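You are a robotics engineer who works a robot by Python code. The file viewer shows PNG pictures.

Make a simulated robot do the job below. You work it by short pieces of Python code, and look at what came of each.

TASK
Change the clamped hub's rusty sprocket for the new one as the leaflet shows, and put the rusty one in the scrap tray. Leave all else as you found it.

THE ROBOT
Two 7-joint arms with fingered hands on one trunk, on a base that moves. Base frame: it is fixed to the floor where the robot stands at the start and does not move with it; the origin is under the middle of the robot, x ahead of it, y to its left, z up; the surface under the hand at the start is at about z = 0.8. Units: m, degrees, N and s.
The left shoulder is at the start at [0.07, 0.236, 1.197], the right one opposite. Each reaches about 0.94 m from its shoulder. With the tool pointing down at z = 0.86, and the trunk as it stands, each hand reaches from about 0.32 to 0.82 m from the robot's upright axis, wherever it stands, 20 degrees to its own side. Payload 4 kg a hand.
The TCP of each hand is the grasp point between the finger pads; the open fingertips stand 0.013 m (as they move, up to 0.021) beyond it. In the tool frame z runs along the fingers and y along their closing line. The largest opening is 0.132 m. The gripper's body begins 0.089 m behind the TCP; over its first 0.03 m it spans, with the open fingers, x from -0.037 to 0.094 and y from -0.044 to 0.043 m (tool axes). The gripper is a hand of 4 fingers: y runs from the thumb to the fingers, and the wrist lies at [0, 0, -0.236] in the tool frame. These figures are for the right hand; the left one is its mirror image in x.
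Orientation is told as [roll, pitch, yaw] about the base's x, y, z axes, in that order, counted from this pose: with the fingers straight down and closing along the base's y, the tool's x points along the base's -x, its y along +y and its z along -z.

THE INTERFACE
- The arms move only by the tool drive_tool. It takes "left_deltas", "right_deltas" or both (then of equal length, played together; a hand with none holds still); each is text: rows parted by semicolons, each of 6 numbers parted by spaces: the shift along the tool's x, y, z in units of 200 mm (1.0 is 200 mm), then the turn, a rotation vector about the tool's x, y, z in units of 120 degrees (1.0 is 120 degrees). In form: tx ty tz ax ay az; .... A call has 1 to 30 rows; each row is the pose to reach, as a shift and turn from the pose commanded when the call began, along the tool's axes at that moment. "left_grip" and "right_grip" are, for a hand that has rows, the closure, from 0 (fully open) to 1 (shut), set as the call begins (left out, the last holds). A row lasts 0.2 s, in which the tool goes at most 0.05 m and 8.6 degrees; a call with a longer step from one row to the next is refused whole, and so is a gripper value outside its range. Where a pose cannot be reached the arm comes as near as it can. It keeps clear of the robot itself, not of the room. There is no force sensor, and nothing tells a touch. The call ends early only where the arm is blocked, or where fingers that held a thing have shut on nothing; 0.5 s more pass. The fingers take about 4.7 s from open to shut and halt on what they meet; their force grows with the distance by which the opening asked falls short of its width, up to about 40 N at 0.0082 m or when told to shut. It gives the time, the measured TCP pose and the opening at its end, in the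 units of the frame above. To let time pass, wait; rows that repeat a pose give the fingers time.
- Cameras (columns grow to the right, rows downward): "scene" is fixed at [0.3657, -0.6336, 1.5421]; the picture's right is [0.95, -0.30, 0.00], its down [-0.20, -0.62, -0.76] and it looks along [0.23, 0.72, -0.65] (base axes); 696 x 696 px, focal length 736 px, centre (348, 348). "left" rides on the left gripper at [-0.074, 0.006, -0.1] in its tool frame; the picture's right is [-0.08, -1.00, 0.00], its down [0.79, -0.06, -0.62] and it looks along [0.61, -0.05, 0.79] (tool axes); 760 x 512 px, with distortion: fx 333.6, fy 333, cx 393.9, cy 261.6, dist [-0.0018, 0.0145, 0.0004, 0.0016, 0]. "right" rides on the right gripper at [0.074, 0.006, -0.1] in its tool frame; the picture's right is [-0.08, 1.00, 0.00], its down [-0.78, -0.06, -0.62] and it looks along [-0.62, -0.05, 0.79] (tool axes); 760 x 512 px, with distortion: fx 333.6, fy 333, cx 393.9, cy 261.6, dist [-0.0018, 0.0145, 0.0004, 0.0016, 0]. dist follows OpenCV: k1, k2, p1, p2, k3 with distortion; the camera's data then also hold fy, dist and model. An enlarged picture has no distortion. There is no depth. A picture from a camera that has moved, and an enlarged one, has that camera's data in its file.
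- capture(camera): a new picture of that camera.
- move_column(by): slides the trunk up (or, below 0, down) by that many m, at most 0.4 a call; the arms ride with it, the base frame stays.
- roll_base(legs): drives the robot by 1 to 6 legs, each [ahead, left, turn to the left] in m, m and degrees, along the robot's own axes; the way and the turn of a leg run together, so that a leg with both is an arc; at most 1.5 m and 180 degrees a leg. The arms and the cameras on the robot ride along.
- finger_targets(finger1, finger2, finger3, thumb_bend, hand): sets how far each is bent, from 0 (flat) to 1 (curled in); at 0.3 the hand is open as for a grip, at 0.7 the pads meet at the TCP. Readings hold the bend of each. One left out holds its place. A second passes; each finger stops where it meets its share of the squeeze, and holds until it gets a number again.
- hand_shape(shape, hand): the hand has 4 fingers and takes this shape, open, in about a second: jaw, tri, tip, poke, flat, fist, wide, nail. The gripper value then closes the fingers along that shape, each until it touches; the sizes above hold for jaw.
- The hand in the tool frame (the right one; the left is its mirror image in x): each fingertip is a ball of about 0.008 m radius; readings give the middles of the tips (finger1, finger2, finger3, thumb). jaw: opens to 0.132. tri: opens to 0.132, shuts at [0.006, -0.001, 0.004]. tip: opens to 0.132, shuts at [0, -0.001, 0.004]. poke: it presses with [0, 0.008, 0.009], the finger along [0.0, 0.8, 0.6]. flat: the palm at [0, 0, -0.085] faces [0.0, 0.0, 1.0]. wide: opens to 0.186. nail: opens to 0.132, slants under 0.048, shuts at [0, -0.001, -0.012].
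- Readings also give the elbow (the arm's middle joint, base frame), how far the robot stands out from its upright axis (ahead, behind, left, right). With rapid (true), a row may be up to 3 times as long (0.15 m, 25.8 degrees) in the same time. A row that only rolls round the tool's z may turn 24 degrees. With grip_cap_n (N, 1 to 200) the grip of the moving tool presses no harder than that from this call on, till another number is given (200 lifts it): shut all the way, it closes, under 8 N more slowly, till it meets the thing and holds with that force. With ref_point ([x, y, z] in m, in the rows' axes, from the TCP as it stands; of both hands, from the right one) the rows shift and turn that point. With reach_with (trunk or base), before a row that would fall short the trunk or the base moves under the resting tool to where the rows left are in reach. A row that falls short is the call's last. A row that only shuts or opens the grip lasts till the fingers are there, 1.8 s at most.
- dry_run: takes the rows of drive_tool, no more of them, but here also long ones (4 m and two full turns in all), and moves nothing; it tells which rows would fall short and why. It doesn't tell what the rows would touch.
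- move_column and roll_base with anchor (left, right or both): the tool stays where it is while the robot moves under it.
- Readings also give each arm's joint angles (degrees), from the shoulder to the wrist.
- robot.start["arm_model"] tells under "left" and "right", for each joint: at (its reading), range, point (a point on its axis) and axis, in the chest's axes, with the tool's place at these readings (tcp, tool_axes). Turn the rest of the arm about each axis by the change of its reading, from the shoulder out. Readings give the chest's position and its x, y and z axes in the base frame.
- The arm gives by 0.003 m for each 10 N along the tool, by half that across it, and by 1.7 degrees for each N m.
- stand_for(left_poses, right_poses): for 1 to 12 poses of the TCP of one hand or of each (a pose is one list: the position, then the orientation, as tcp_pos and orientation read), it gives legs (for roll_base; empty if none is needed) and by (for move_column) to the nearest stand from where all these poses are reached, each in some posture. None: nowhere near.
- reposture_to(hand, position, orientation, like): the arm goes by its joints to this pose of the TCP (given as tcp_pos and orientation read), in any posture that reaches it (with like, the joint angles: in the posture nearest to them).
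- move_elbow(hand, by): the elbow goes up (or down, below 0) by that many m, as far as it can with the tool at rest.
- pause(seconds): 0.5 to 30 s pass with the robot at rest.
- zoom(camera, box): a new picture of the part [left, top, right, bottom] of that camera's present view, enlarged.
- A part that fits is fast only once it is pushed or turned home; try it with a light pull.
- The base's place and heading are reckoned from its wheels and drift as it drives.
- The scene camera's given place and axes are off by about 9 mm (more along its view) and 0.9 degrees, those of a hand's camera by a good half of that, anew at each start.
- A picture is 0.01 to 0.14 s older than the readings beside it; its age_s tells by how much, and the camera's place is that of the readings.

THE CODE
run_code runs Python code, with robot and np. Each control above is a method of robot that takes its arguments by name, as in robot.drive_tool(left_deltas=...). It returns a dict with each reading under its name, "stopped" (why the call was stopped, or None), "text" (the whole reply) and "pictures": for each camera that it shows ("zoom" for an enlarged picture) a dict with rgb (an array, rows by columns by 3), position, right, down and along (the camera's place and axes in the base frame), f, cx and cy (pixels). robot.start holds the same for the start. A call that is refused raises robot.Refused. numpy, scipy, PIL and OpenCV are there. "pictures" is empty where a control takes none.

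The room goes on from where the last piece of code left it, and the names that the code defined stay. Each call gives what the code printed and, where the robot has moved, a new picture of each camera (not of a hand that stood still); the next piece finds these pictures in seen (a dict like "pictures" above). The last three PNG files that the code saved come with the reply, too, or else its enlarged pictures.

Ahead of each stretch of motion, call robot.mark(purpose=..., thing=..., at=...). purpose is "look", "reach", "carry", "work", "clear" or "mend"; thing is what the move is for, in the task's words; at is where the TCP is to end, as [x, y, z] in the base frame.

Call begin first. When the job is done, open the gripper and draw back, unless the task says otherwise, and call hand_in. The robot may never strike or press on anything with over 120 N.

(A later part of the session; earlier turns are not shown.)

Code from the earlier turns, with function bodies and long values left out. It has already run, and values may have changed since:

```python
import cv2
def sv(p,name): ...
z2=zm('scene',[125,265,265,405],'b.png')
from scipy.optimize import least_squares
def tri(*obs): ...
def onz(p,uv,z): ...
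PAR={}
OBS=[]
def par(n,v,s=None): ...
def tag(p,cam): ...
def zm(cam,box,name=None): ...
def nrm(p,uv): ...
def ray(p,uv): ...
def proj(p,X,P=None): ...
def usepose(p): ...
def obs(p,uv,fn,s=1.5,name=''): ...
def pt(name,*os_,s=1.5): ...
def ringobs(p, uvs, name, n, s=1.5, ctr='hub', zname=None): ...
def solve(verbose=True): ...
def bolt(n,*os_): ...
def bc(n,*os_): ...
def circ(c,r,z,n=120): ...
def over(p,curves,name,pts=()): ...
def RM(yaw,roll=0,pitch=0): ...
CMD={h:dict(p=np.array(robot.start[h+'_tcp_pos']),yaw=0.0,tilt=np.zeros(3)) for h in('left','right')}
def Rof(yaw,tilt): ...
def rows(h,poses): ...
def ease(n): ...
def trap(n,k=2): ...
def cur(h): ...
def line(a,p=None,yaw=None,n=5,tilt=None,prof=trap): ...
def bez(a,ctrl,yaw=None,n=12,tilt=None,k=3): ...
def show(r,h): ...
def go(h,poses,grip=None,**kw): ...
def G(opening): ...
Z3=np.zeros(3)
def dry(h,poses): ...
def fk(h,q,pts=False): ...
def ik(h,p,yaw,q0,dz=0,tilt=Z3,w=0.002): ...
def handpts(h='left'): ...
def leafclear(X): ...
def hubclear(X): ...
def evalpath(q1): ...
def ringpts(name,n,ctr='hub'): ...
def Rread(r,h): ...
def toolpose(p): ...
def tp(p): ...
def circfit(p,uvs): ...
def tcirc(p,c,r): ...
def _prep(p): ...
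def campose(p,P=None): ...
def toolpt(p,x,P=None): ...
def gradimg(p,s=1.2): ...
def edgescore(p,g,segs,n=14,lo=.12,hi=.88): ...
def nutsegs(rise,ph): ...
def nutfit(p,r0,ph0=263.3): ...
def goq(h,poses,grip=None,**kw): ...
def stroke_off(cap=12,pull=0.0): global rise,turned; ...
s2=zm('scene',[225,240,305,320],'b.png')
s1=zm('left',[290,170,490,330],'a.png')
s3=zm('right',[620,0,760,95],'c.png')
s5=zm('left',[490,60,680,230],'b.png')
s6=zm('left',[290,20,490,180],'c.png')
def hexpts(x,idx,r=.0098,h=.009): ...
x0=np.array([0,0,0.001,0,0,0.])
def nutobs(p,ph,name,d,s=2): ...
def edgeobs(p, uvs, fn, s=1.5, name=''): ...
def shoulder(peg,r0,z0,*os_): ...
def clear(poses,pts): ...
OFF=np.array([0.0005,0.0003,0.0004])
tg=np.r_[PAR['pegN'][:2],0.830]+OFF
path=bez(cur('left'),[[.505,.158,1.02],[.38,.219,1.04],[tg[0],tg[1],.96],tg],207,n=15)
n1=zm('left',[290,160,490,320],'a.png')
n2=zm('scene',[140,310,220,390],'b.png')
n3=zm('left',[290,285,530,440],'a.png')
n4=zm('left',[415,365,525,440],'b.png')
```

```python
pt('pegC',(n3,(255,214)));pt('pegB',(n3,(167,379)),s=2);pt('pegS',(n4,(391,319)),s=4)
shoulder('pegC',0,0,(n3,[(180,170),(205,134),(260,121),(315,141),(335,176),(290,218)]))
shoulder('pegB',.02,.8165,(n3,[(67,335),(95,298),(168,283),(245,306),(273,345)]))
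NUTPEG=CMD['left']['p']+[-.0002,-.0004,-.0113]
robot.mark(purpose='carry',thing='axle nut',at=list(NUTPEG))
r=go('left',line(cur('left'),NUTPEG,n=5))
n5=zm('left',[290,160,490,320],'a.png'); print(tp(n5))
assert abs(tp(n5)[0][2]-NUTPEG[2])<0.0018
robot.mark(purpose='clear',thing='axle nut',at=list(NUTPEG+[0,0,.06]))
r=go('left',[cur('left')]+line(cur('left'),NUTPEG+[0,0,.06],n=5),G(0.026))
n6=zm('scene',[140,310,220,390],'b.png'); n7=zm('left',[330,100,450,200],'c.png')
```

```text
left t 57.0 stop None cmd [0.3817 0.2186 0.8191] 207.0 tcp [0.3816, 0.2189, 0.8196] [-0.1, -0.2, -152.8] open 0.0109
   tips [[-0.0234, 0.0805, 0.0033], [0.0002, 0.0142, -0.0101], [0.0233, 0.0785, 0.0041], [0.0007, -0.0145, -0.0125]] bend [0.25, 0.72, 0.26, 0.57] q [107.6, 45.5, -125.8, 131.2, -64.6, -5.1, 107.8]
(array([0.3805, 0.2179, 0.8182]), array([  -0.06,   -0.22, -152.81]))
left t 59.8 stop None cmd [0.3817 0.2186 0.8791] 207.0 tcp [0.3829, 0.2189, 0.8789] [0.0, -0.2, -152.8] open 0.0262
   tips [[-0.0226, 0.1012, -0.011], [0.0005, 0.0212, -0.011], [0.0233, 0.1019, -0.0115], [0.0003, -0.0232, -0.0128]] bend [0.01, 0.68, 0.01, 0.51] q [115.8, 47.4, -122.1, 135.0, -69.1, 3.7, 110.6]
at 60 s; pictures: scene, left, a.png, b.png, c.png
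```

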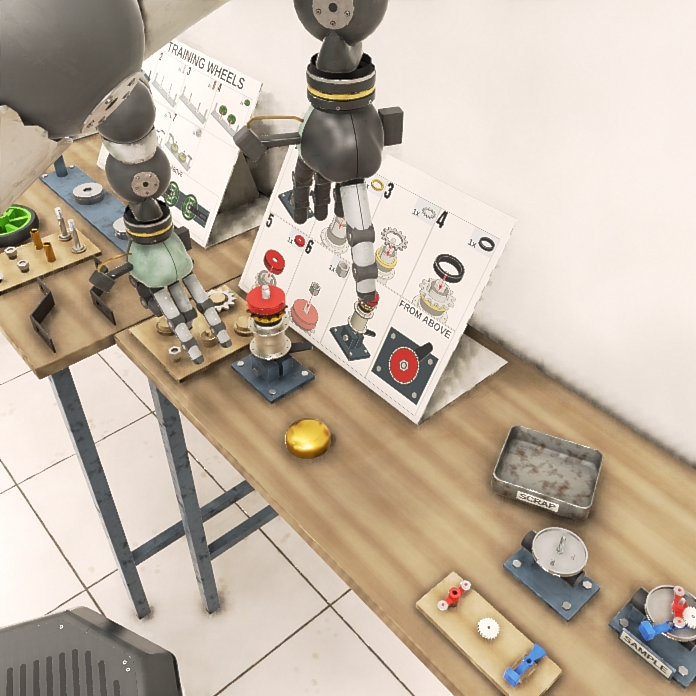

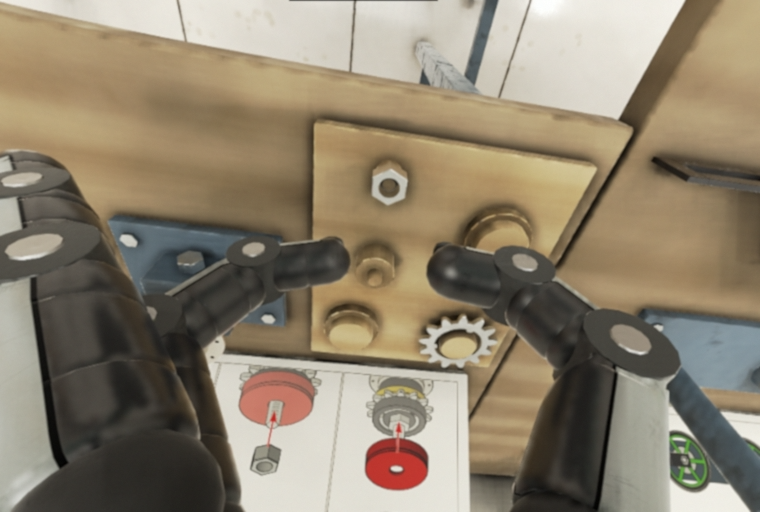

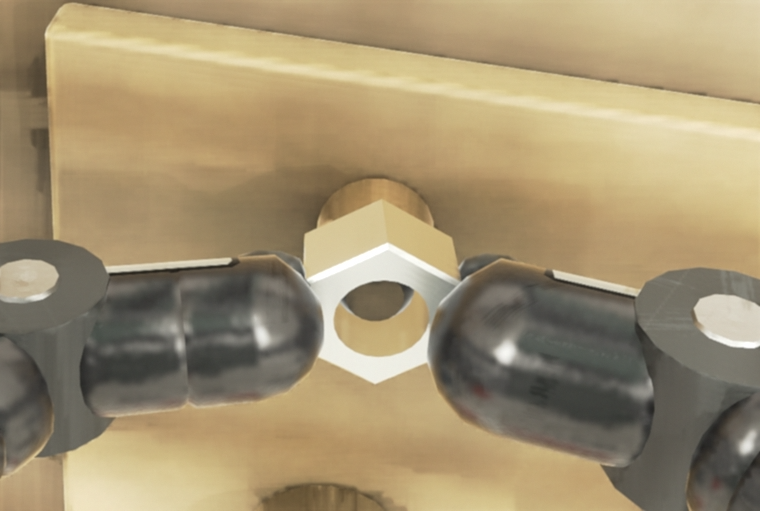

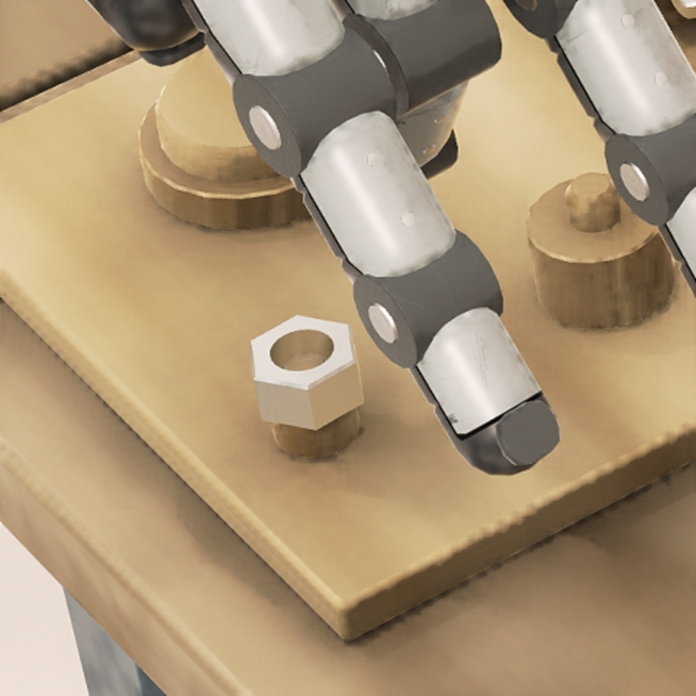

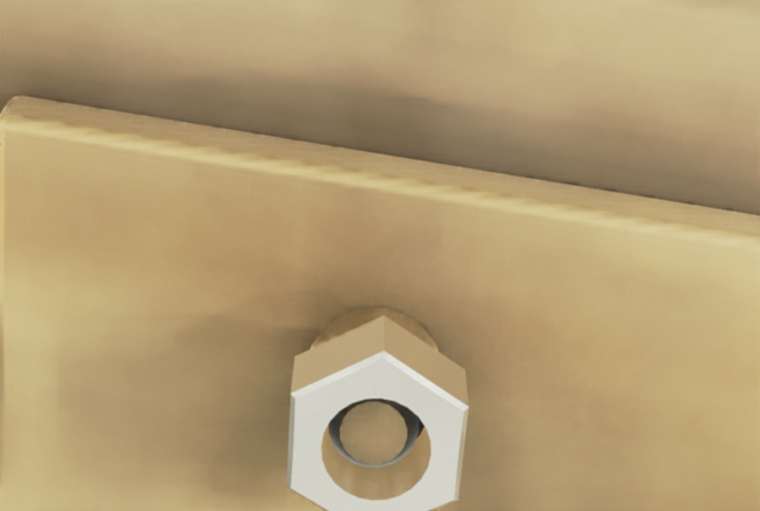

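```python
n8=zm('left',[405,305,510,380],'c.png'); n9=zm('left',[300,230,440,365]); n10=zm('left',[335,140,445,215])
H=PAR['hub'].copy(); ZC=PAR['nutB'][1]
tg=np.r_[H,ZC-0.004+0.013]+OFF+[.0003,0,0]
robot.mark(purpose='reach',thing='red cap',at=list(tg))
r=robot.hand_shape(shape='jaw',hand='left')
path=bez(cur('left'),[[.385,.217,1.0],[.46,.18,1.04],[tg[0],tg[1],1.04],tg],203,n=14)
print(clear(path,[[-.023,.045,.021],[.023,.045,.021],[0,-.045,.021]]))
r=go('left',path,G(0.074))
c1=zm('left',[270,150,510,350],'a.png'); c2=zm('scene',[215,250,315,350],'b.png'); print(tp(c1))
```

```text
[0.065 0.063 0.056 0.043 0.028 0.026 0.035 0.039 0.037 0.028 0.019 0.016 0.015 0.015]
left t 63.9 stop None cmd [0.5125 0.1539 0.9525] 203.0 tcp [0.5117, 0.1534, 0.952] [-0.3, -0.1, -156.9] open 0.074
   tips [[-0.023, 0.0452, 0.0049], [-0.0006, 0.0452, 0.0048], [0.0229, 0.0448, 0.0058], [0.0001, -0.0457, 0.0045]] bend [0.48, 0.48, 0.48, 0.48] q [122.5, 28.3, -122.1, 107.6, -67.0, 22.3, 98.8]
(array([0.5125, 0.1544, 0.9514]), array([  -0.37,    0.06, -156.96]))
at 64 s; pictures: scene, left, c.png, a.png, b.png
```

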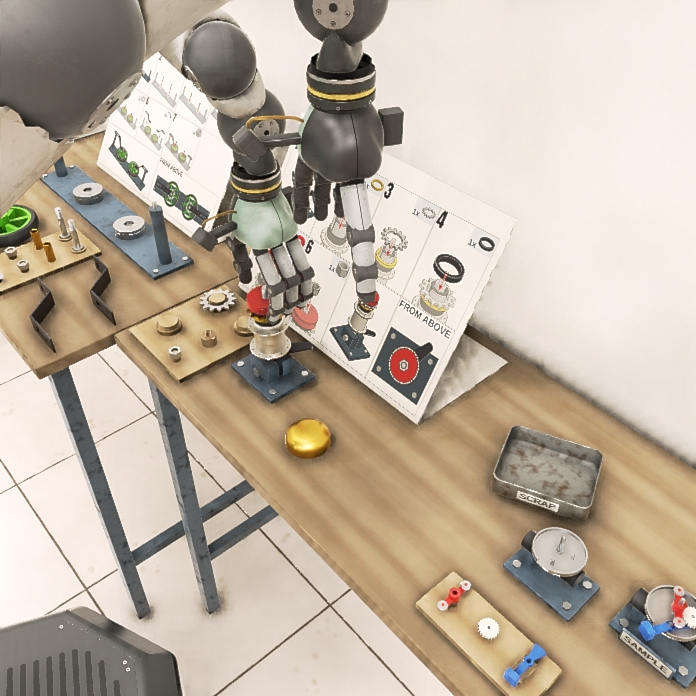

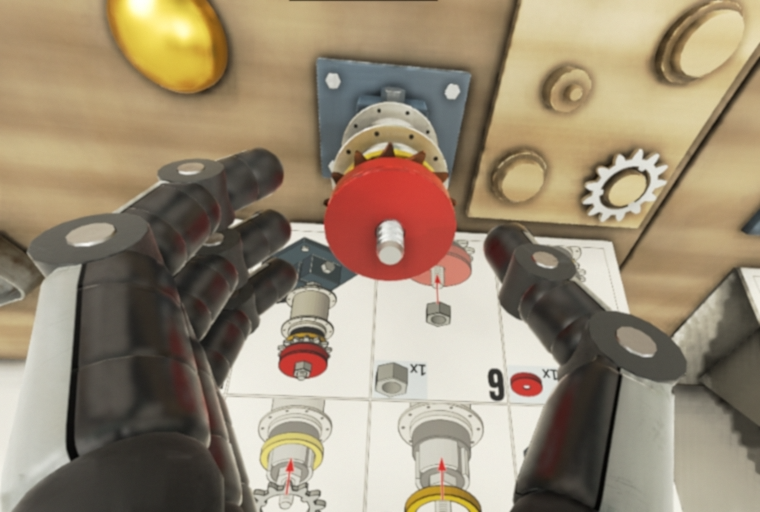

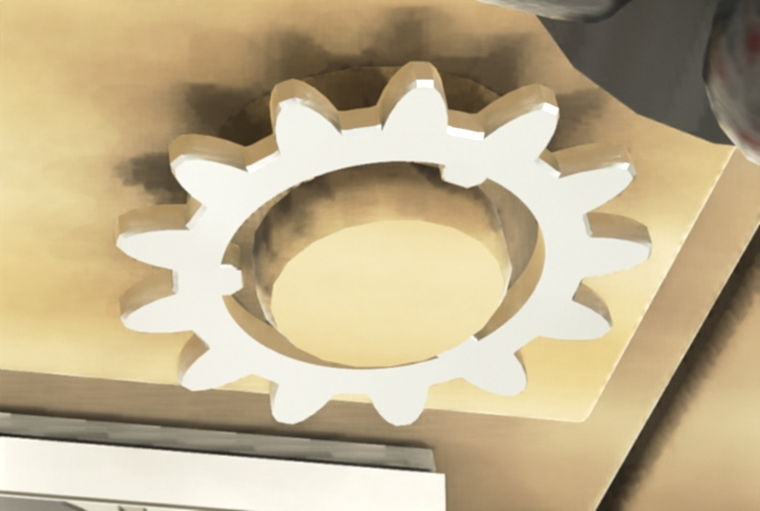

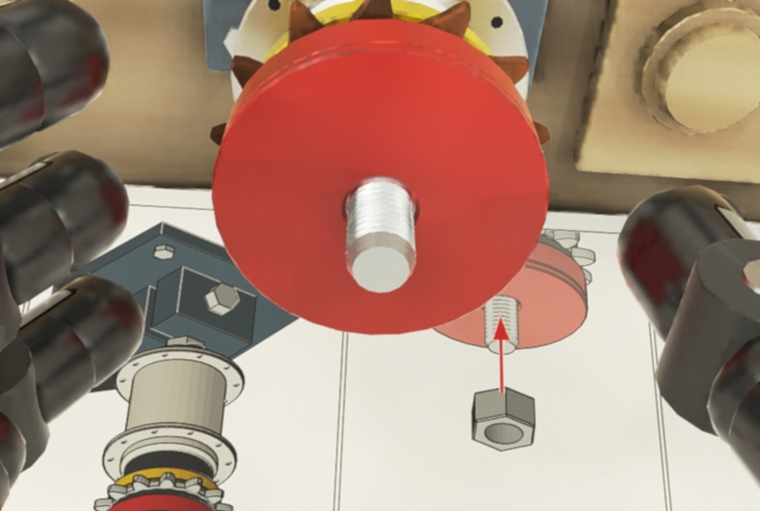

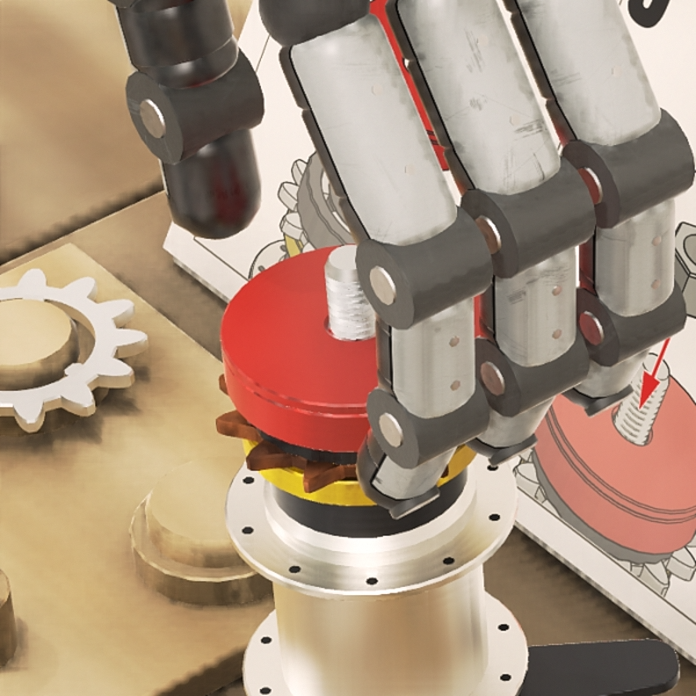

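```python
e=onz(c1,(381,269),PAR['ztop'][0])-toolpt(c1,[0,0,0]); print('axle-tcp',e)
c3=zm('left',[570,135,680,235]); c4=zm('left',[480,50,610,215])
CAP0=CMD['left']['p']+[e[0],e[1],-.008]
robot.mark(purpose='reach',thing='red cap',at=list(CAP0))
r=go('left',line(cur('left'),CAP0,n=3),G(0.064))
r=go('left',[cur('left')],1.0,grip_cap_n=12)
c5=zm('left',[270,150,510,350],'a.png'); c6=zm('scene',[215,250,315,350],'b.png'); print(tp(c5))
```

```text
axle-tcp [-0.001   0.0001  0.0064]
left t 65.0 stop None cmd [0.5115 0.1541 0.9445] 203.0 tcp [0.5118, 0.1537, 0.943] [-0.2, -0.1, -156.8] open 0.0615
   tips [[-0.0225, 0.0402, 0.0055], [0.0, 0.0391, 0.0054], [0.0223, 0.0394, 0.0053], [-0.0001, -0.0391, 0.0024]] bend [0.51, 0.51, 0.51, 0.52] q [121.6, 28.4, -122.3, 107.9, -66.5, 21.2, 99.1]
left t 67.3 stop None cmd [0.5115 0.1541 0.9445] 203.0 tcp [0.5117, 0.1535, 0.9431] [-0.2, -0.1, -156.9] open 0.0398
   tips [[-0.0234, 0.0189, 0.0054], [-0.0001, 0.0308, 0.0055], [0.0234, 0.022, 0.0065], [0.0005, -0.0333, 0.0029]] bend [0.64, 0.56, 0.62, 0.55] q [121.6, 28.4, -122.3, 107.9, -66.5, 21.2, 99.1]
(array([0.5104, 0.1539, 0.9421]), array([  -0.22,   -0.  , -156.97]))
at 67 s; pictures: scene, left, a.png, b.png
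```

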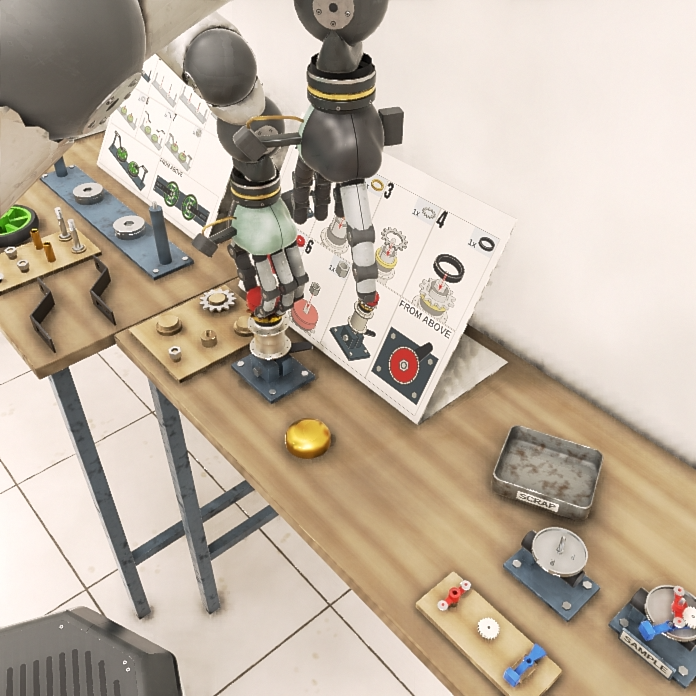

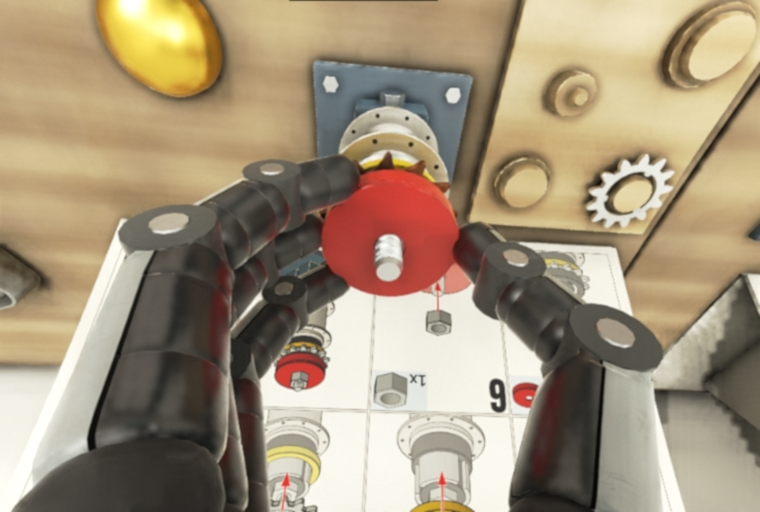

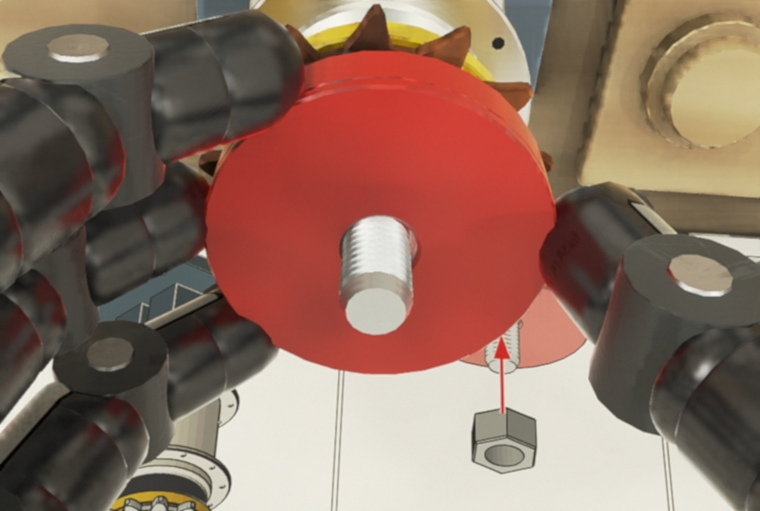

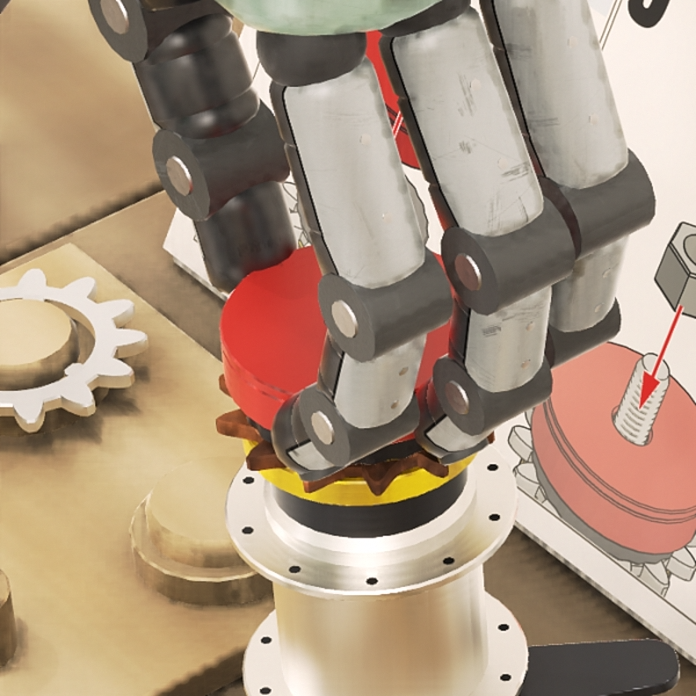

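```python
p=CAP0+[0.0004,0,.042]
robot.mark(purpose='carry',thing='red cap',at=list(p))
r=go('left',line(cur('left'),p,n=9,prof=lambda n:trap(n,3)))
c7=zm('left',[270,120,510,320],'a.png'); c8=zm('scene',[215,250,315,350],'b.png'); c9=zm('right',[600,0,760,108],'c.png'); print(tp(c7))
```

```text
left t 69.3 stop None cmd [0.5119 0.1541 0.9865] 203.0 tcp [0.5117, 0.1534, 0.9872] [-0.2, -0.1, -156.9] open 0.0401
   tips [[-0.0234, 0.0189, 0.0054], [-0.0001, 0.0308, 0.0055], [0.0223, 0.0212, 0.0052], [0.0005, -0.0333, 0.0029]] bend [0.64, 0.56, 0.62, 0.55] q [126.2, 28.4, -121.1, 107.2, -69.1, 26.2, 98.1]
(array([0.5113, 0.1526, 0.986 ]), array([  -0.14,    0.02, -156.93]))
at 69 s; pictures: scene, left, a.png, b.png, c.png
```

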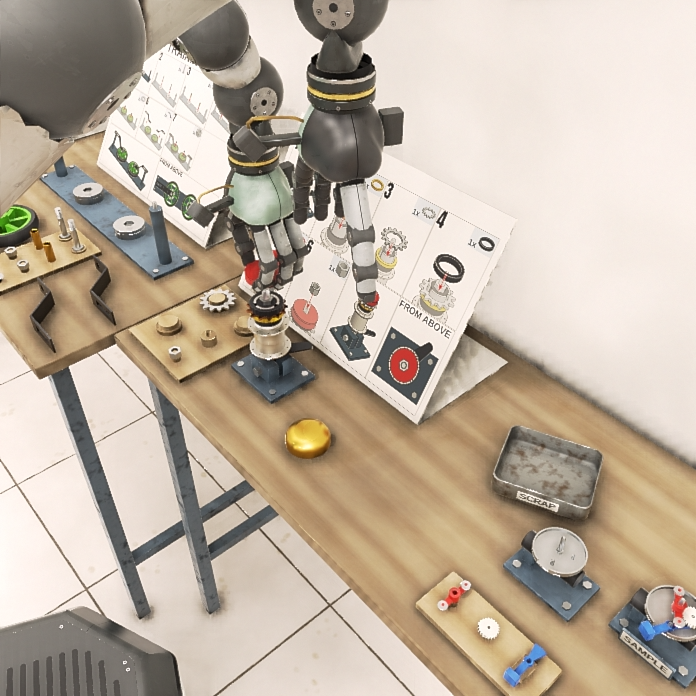

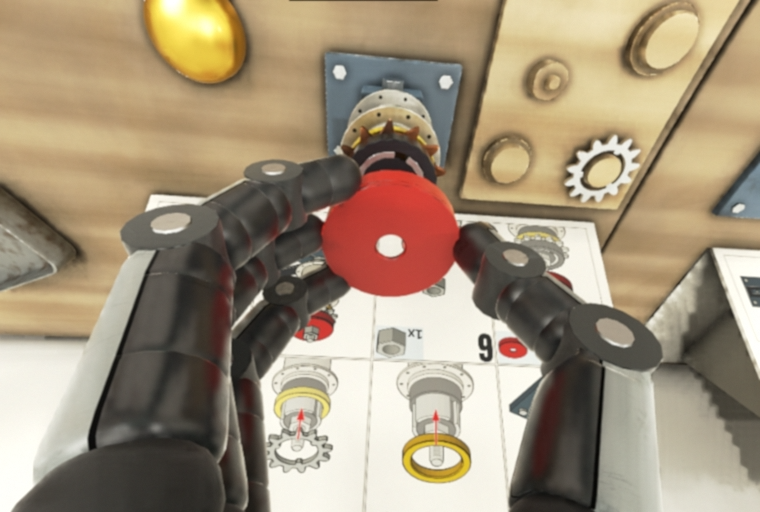

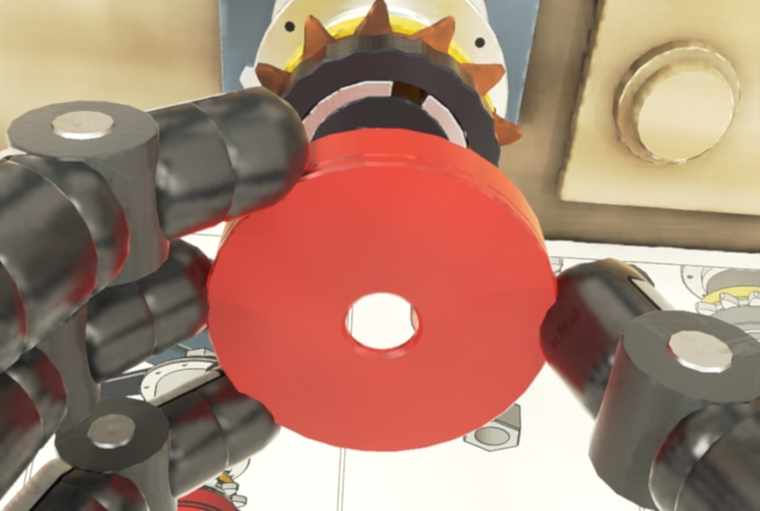

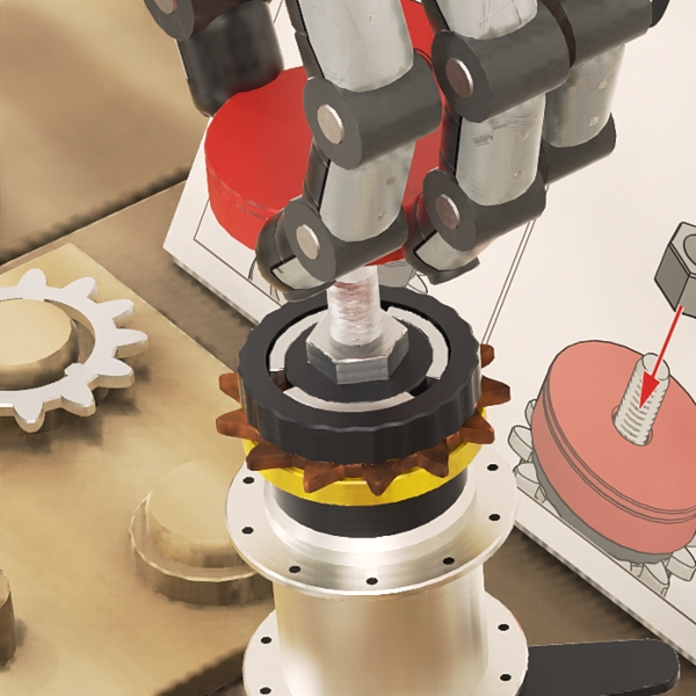

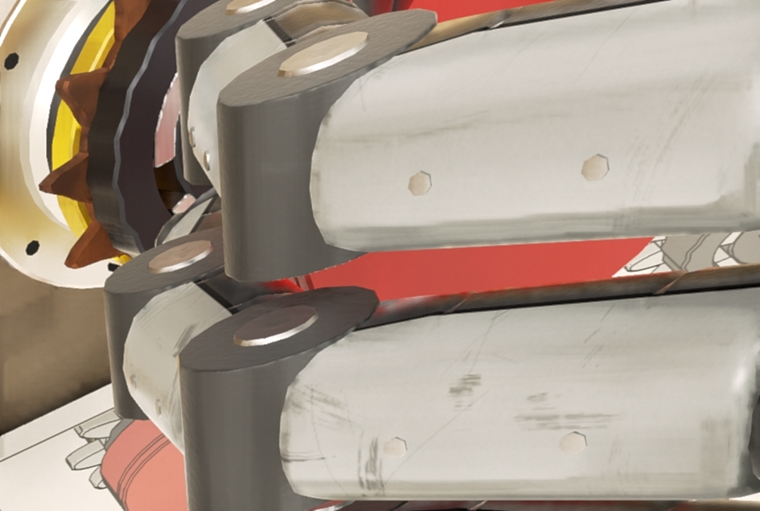

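```python
def fitheld(ph,sets,x0,sx=(.01,.01,.003,.1,.1)):
    # sets: (picture, pixels, radius, depth below the top face); gives centre of the top face and tilt, tool frame
    def f(x):
        R=cv2.Rodrigues(np.r_[x[3:5],0.])[0]; out=[]
        for p,uv,rad,dz in sets:
            c=toolpt(ph,x[:3]+R[:,2]*dz); n=toolpt(ph,x[:3]+R[:,2]*(dz+1))-c
            o,Rc=campose(p); D=np.c_[nrm(p,uv),np.ones(len(uv))]@Rc.T; t=((c-o)@n)/(D@n)
            out.append((np.linalg.norm(o+D*t[:,None]-c,axis=1)-rad)/(0.00025 if p['pid']==ph['pid'] else 0.0008))
        return np.concatenate(out+[(x-x0)/np.array(sx)])
    s=least_squares(f,np.array(x0,float),x_scale=1e-3); print('held',s.x[:3],'tilt',np.degrees(s.x[3:]).round(1),'rms',round(float(np.sqrt(np.mean(s.fun**2))),2)); return s.x
capH=fitheld(c7,[(c7,[(382,451),(300,432),(470,425),(535,360),(553,285),(210,290),(225,360),(385,165),(470,186),(525,228)],.0258,0.0003),(c7,[(385,128),(470,148),(520,187)],.026,.0117),(c8,[(204,150),(225,100),(290,68),(235,197)],.0258,0.0003),(c8,[(212,212),(255,252)],.026,.0117)],np.array([0,0,-.0005,0,0]))
solve(False); print(PAR['pegC'],PAR['pegC_sh'],PAR['pegB'],PAR['pegB_sh'],PAR['hub'])
def tcp_for(X,x,yaw,tilt=Z3): return np.array(X)-Rof(yaw,tilt)@np.array(x)
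OFF=np.array([0.0005,0.0003,0.0008])
tg=tcp_for(np.r_[PAR['pegC'][:2],PAR['pegC'][2]+.008],capH[:3],188)+OFF
path=bez(cur('left'),[[.47,.2,1.0],[tg[0]-.006,tg[1]+.006,1.01],[tg[0],tg[1],.96],tg],188,n=14)
print(tg,clear(path,[[.034,.068,-.03],[.034,.055,.0],[.031,.022,.014],[.026,0,.012]]))
robot.mark(purpose='carry',thing='red cap',at=list(tg-[0,0,.012]))
r=go('left',path)
d1=zm('left',[270,120,510,320],'a.png'); d2=zm('scene',[160,280,260,380],'b.png'); print(tp(d1))
over(d1,[circ(PAR['pegC'],.003,PAR['pegC'][2]),circ(PAR['pegC'],.012,PAR['zboard'][0])],'a.png')
```

```text
held [ 0.0013 -0.0007  0.0015] tilt [ 0.4 -1.2] rms 1.7
[0.4353 0.2409 0.8318] [0.8244 0.0119] [0.4965 0.2556 0.8234] [0.8162 0.0199] [0.5117 0.1536]
[0.4347 0.2404 0.8421] [0.016 0.018 0.021 0.023 0.027 0.033 0.025 0.018 0.018 0.01  0.011 0.011 0.011 0.012]
left t 72.5 stop None cmd [0.4347 0.2404 0.8421] 188.0 tcp [0.433, 0.2397, 0.8414] [0.3, -0.3, -171.9] open 0.0401
   tips [[-0.0233, 0.0185, 0.0048], [-0.0001, 0.0308, 0.0055], [0.0223, 0.0212, 0.0052], [0.0005, -0.0333, 0.0029]] bend [0.64, 0.56, 0.62, 0.55] q [111.5, 46.7, -125.8, 122.7, -65.6, 2.0, 80.0]
(array([0.4349, 0.2409, 0.8415]), array([   0.1 ,   -0.16, -171.93]))
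at 72 s; pictures: scene, left, b.png, a.png
```

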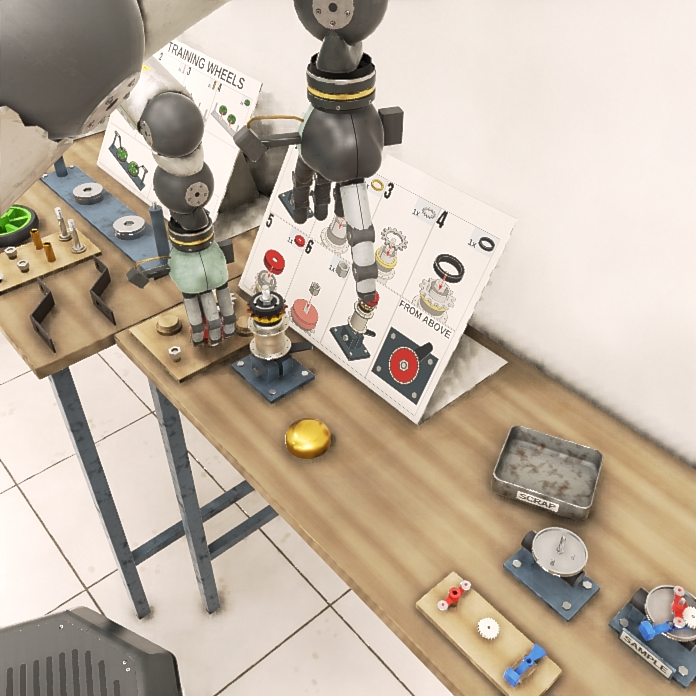

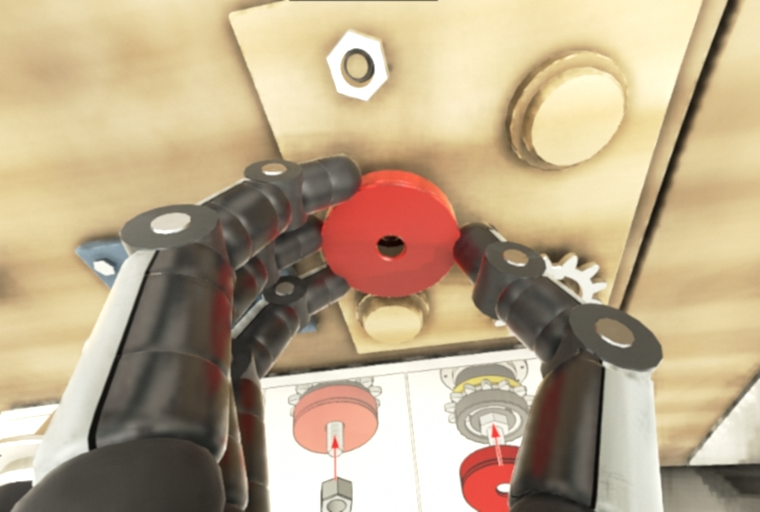

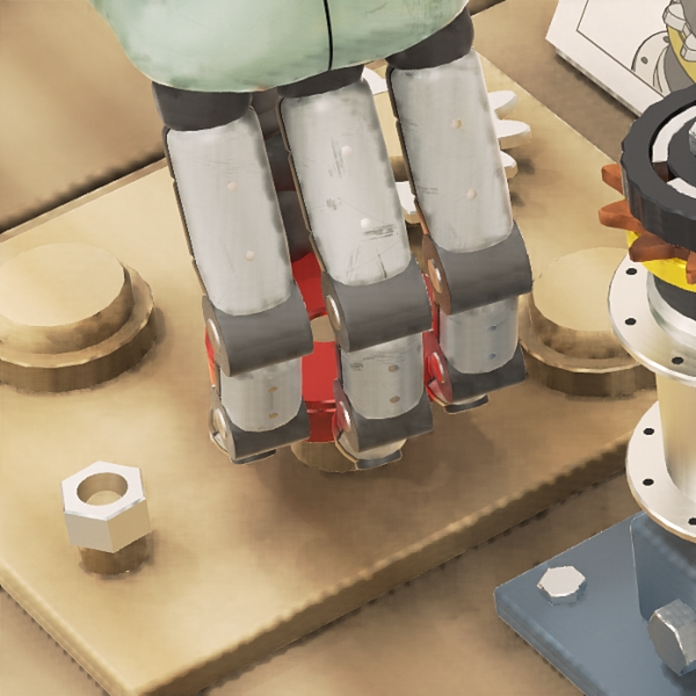

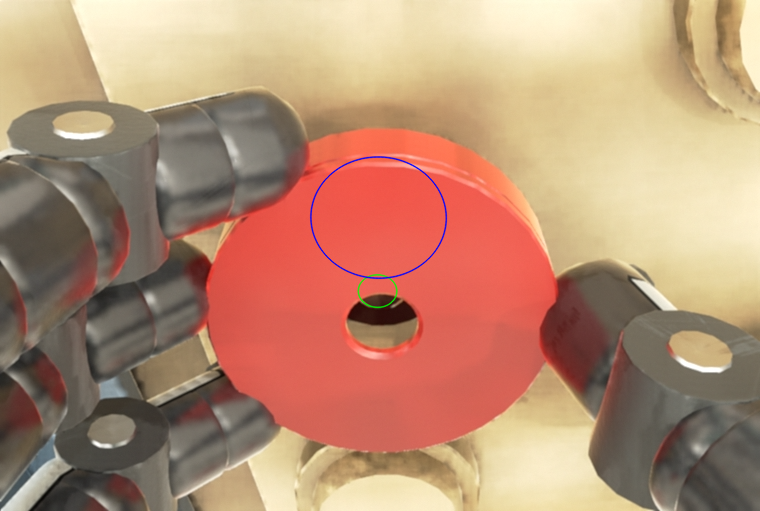

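```python
d3=zm('left',[310,20,410,110],'a.png'); d4=zm('scene',[235,275,300,340],'b.png'); d5=zm('right',[600,0,720,81],'c.png')
d6=tag(seen['left'],'left')
print(proj(d6,np.array([PAR['pegN'],PAR['pegA'],PAR['pegB'],np.r_[PAR['bNR'],PAR['zbolt']]])), proj(d3,PAR['pegN']))
print('cap centre',toolpt(d1,capH[:3]),'peg',PAR['pegC'])
```

```text
[[355.162   64.8646]
 [574.9054 122.6297]
 [391.626  324.9679]
 [101.7182 268.4549]] [[352.1815 253.3857]]
cap centre [0.436  0.2418 0.84  ] peg [0.4353 0.2409 0.8318]
at 72 s; pictures: a.png, b.png, c.png
```

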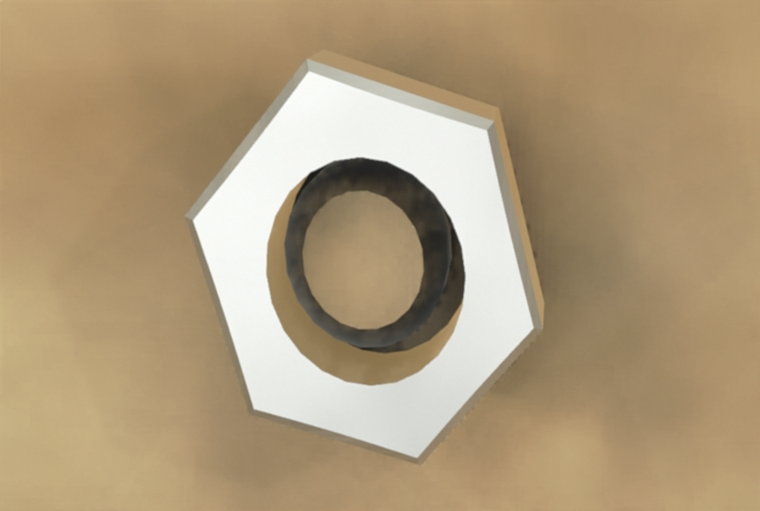

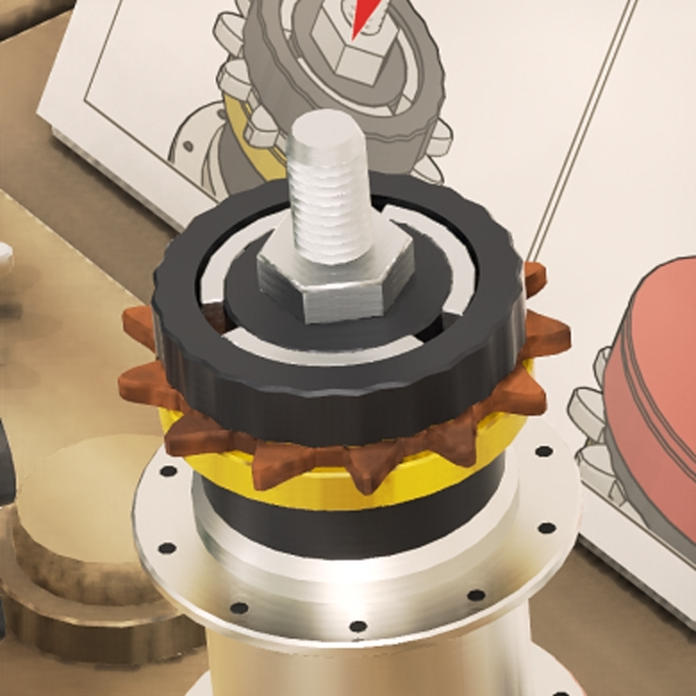

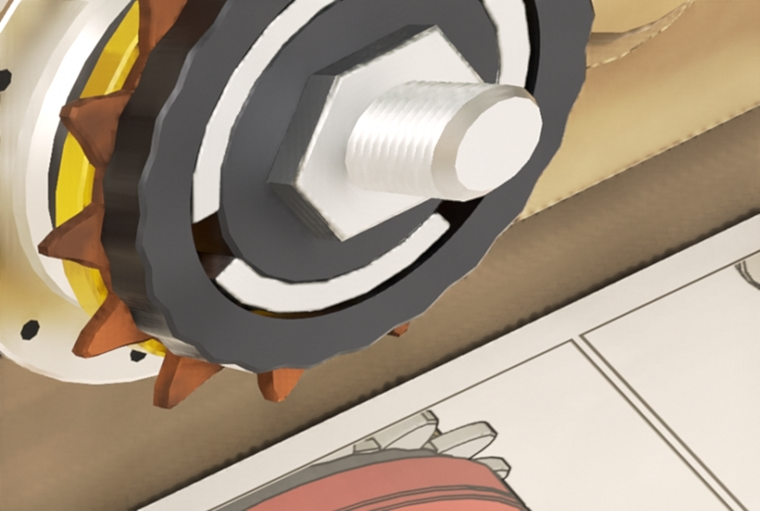

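```python
CAPPEG=CMD['left']['p']+[0,-.0004,-.0132]
robot.mark(purpose='carry',thing='red cap',at=list(CAPPEG))
r=go('left',line(cur('left'),CAPPEG,n=5))
d7=zm('left',[270,120,510,320],'a.png'); print(tp(d7))
pt('pegN',(d3,(363,260)))
obs(d5,(498,147),lambda P:np.r_[P['hub'],P['ztop']],2,'axle')
par('lockT',[.0098,.94,np.radians(53)])
ringobs(d5,[(340,75),(438,24),(343,240),(293,183)],'lockT',6,2); ringobs(d4,[(258,254),(304,289),(382,281),(413,237)],'lockT',6,2)
ringobs(d5,[(30,329)],'upf',10,1.2)
par('ringT',[.934,.0232]);par('ringI',[.0175]);par('ringB',[.925]);par('drvT',[.932,.0172]);par('drvI',[.014])
for p,u in((d4,[(153,285),(175,350),(262,392),(345,394),(430,375),(500,335),(524,268),(490,208),(420,177),(210,212)]),(d5,[(140,205),(165,95),(150,300),(215,363),(300,368),(420,312),(520,215),(585,65)])): edgeobs(p,u,lambda P:np.r_[P['hub'],P['ringT']],4,'ringT')
for p,u in((d4,[(198,285),(222,335),(290,364),(340,365),(420,345),(479,272),(440,213),(230,228)]),(d5,[(192,200),(215,100),(215,287),(280,319),(380,297),(480,212),(538,35)])): edgeobs(p,u,lambda P:np.r_[P['hub'],P['ringT'][0],P['ringI']],2,'ringI')
for p,u in((d4,[(180,402),(262,440),(340,447),(430,428),(500,385)]),(d5,[(104,200),(112,290),(135,90)])): edgeobs(p,u,lambda P:np.r_[P['hub'],P['ringB'],P['ringT'][1]],4,'ringB')
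for p,u in((d4,[(203,285),(232,238),(280,213),(400,207),(450,231),(475,280)]),(d5,[(260,311),(320,309),(400,273),(449,226),(529,40)])): edgeobs(p,u,lambda P:np.r_[P['hub'],P['drvT']],2,'drvT')
for p,u in((d4,[(224,290),(280,346),(335,353),(400,337),(452,280),(420,232)]),(d5,[(220,190),(245,100),(255,273),(310,282),(380,259),(435,215)])): edgeobs(p,u,lambda P:np.r_[P['hub'],P['drvT'][0],P['drvI']],2,'drvI')
solve(False)
for n in('hub','lockT','ringT','ringI','ringB','drvT','drvI'): print(n,PAR[n])
print([(n,round(float(np.sqrt(np.mean(f(PAR)**2))),1)) for n,f in OBS[-15:]])
H=PAR['hub'].copy()
def pol(p,uvs,z,c=None):
    c=H if c is None else c; Q=np.array([onz(p,uv,z) for uv in uvs])[:,:2]-c[:2]; return (np.degrees(np.arctan2(Q[:,1],Q[:,0]))%360).round(1),np.linalg.norm(Q,axis=1)
zd=PAR['drvT'][0]
print(pol(d4,[(202,303),(224,300),(222,335),(241,326),(410,335),(423,342),(443,312),(465,315),(381,213),(388,205)],zd))
print(pol(d5,[(194,223),(219,211),(215,281),(236,258),(437,212),(450,224)],zd))
print(pol(c7,[(392,81),(391,96),(430,94),(421,107)],zd))
```

```text
left t 73.9 stop None cmd [0.4347 0.24   0.8289] 188.0 tcp [0.4338, 0.2399, 0.8279] [0.3, -0.3, -171.9] open 0.0401
   tips [[-0.0236, 0.0189, 0.0049], [-0.0001, 0.0308, 0.0055], [0.0223, 0.0212, 0.0052], [0.0005, -0.0333, 0.0029]] bend [0.64, 0.56, 0.62, 0.55] q [109.6, 46.4, -126.2, 121.9, -64.5, 0.5, 79.5]
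(array([0.4346, 0.241 , 0.8269]), array([   0.13,   -0.26, -171.9 ]))
hub [0.5117 0.1537]
lockT [0.0098 0.9399 0.9127]
ringT [0.9347 0.0234]
ringI [0.0179]
ringB [0.9262]
drvT [0.934  0.0172]
drvI [0.0144]
[('pegN:left', 0.0), ('axle:right', 0.8), ('lockT:right', 0.5), ('lockT:scene', 0.4), ('upf:right', 0.6), ('ringT:scene', 1.1), ('ringT:right', 0.9), ('ringI:scene', 0.9), ('ringI:right', 1.5), ('ringB:scene', 0.6), ('ringB:right', 0.7), ('drvT:scene', 0.5), ('drvT:right', 0.7), ('drvI:scene', 0.5), ('drvI:right', 0.6)]
(array([175.8, 176. , 200. , 199.6, 294.5, 295.5, 318.2, 320. ,  55.5,  54.6]), array([0.0173, 0.0145, 0.0174, 0.0145, 0.0145, 0.0168, 0.0149, 0.0177, 0.0153, 0.0171]))
(array([295.2, 295.8, 320.1, 319.6,  55.4,  55.6]), array([0.0172, 0.0145, 0.0174, 0.0147, 0.0145, 0.0169]))
(array([201.8, 201.4, 178.6, 179.4]), array([0.0186, 0.0158, 0.0183, 0.0154]))
at 74 s; pictures: scene, left, a.png
```

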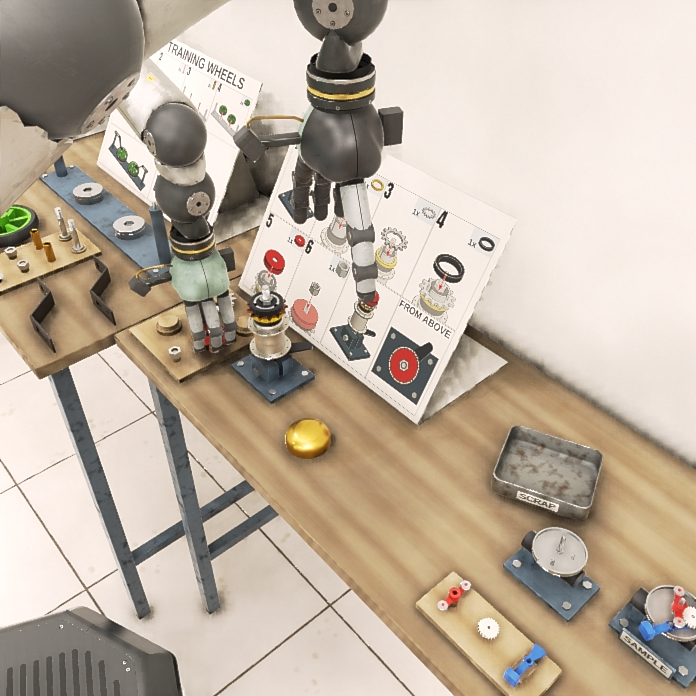

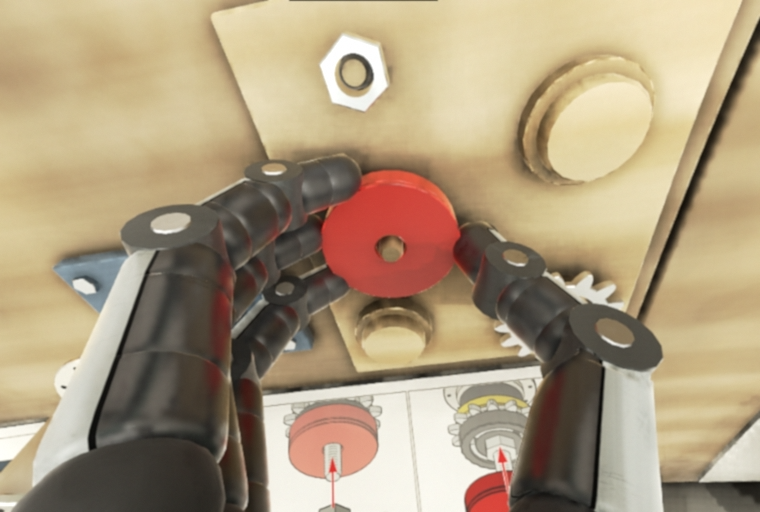

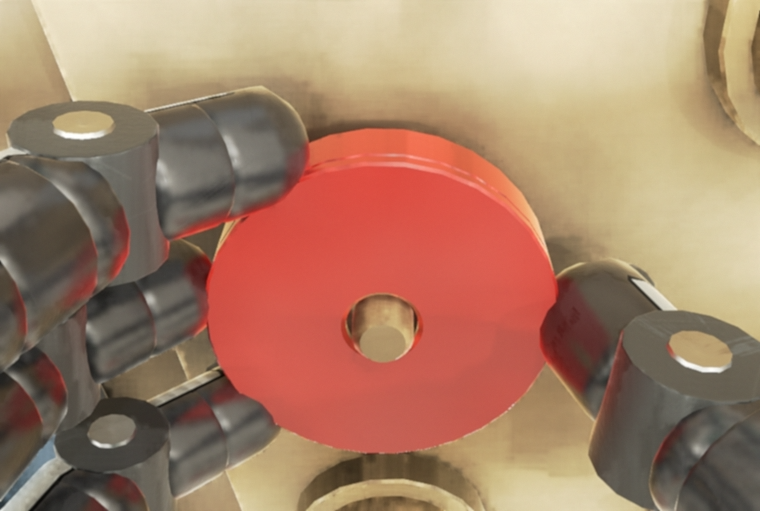

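```python
par('rust',[.0285,.9245,np.radians(260)])
print(ringobs(d4,[(367,487),(260,483),(167,446),(119,385),(124,320),(472,459),(545,403),(570,335),(543,272)],'rust',13,4))
print(ringobs(d5,[(40,249),(64,113),(76,352),(163,405),(277,400)],'rust',13,4))
solve(False); print(PAR['rust'],np.degrees(PAR['rust'][2]),[(n,round(float(np.sqrt(np.mean(f(PAR)**2))),1)) for n,f in OBS[-2:]])
H=PAR['hub'].copy(); PT=360/13
gaps=(np.degrees(PAR['rust'][2])+PT/2+PT*np.arange(13))%360; print(np.sort(gaps).round(1))
yawR=float(gaps[np.argmin(abs(gaps-212))]-90); print(yawR)
def tiltx(yaw,deg): return RM(yaw)[:,0]*deg     # about the tool's x; negative lowers the thumb
print('thumb z',(Rof(yawR,tiltx(yawR,-2))@[0,-.03,0])[2])
robot.mark(purpose='clear',thing='red cap',at=list(CAPPEG+[0,0,.03]))
tg=np.r_[H,0.9398]+[.0005,.0002,.0012]
path=[cur('left')]+bez(cur('left'),[[CAPPEG[0],CAPPEG[1],.95],[CAPPEG[0]-.02,CAPPEG[1]+.02,1.03],[tg[0],tg[1],1.03],[tg[0],tg[1],1.0],tg],yawR,n=17,tilt=tiltx(yawR,-2))
print(clear(path,[[.034,.072,-.03],[.034,.06,.0],[.031,.04,.014],[0,-.04,.014]]))
r=go('left',path[:1],G(0.062))
robot.mark(purpose='reach',thing='black ring',at=list(tg))
r=go('left',path[1:])
e1=zm('left',[270,140,510,340],'a.png'); e2=zm('scene',[215,250,315,350],'b.png'); e3=zm('right',[600,0,760,108],'c.png'); print(tp(e1))
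print(proj(e1,np.r_[H,PAR['ztop']]))
```

```text
[-13. -14. -15.  -3.  -4. -12. -11. -10.  -9.]
[-12. -13. -11. -10.  -9.]
[0.0289 0.9241 4.5806] 262.44812791609775 [('rust:scene', 0.3), ('rust:right', 0.5)]
[ 27.1  54.8  82.4 110.1 137.8 165.5 193.2 220.9 248.6 276.3 304.  331.7 359.4]
130.9096663776363
thumb z -0.001046984901075029
[0.009 0.01  0.011 0.015 0.018 0.021 0.023 0.023 0.029 0.034 0.036 0.032 0.027 0.016 0.01  0.01  0.01  0.01 ]
left t 75.3 stop None cmd [0.4347 0.24   0.8289] 188.0 tcp [0.4339, 0.2399, 0.8278] [0.3, -0.3, -171.9] open 0.0642
   tips [[-0.0231, 0.0388, 0.005], [-0.0002, 0.0401, 0.0052], [0.023, 0.0389, 0.0061], [0.0008, -0.0431, 0.004]] bend [0.52, 0.5, 0.51, 0.5] q [109.6, 46.4, -126.2, 121.9, -64.5, 0.5, 79.5]
left t 79.0 stop None cmd [0.5122 0.1539 0.941 ] 130.9 tcp [0.5119, 0.1532, 0.9409] [2.2, -0.2, 131.1] open 0.0628
   tips [[-0.0231, 0.0388, 0.005], [-0.0008, 0.039, 0.005], [0.023, 0.0389, 0.0061], [0.0, -0.041, 0.0039]] bend [0.51, 0.51, 0.51, 0.51] q [121.3, 28.7, -123.3, 106.5, -65.1, 23.1, 25.7]
(array([0.5121, 0.1544, 0.9397]), array([  2.13,  -0.16, 131.05]))
[[365.0647 354.6035]]
at 79 s; pictures: scene, left, a.png, b.png, c.png
```

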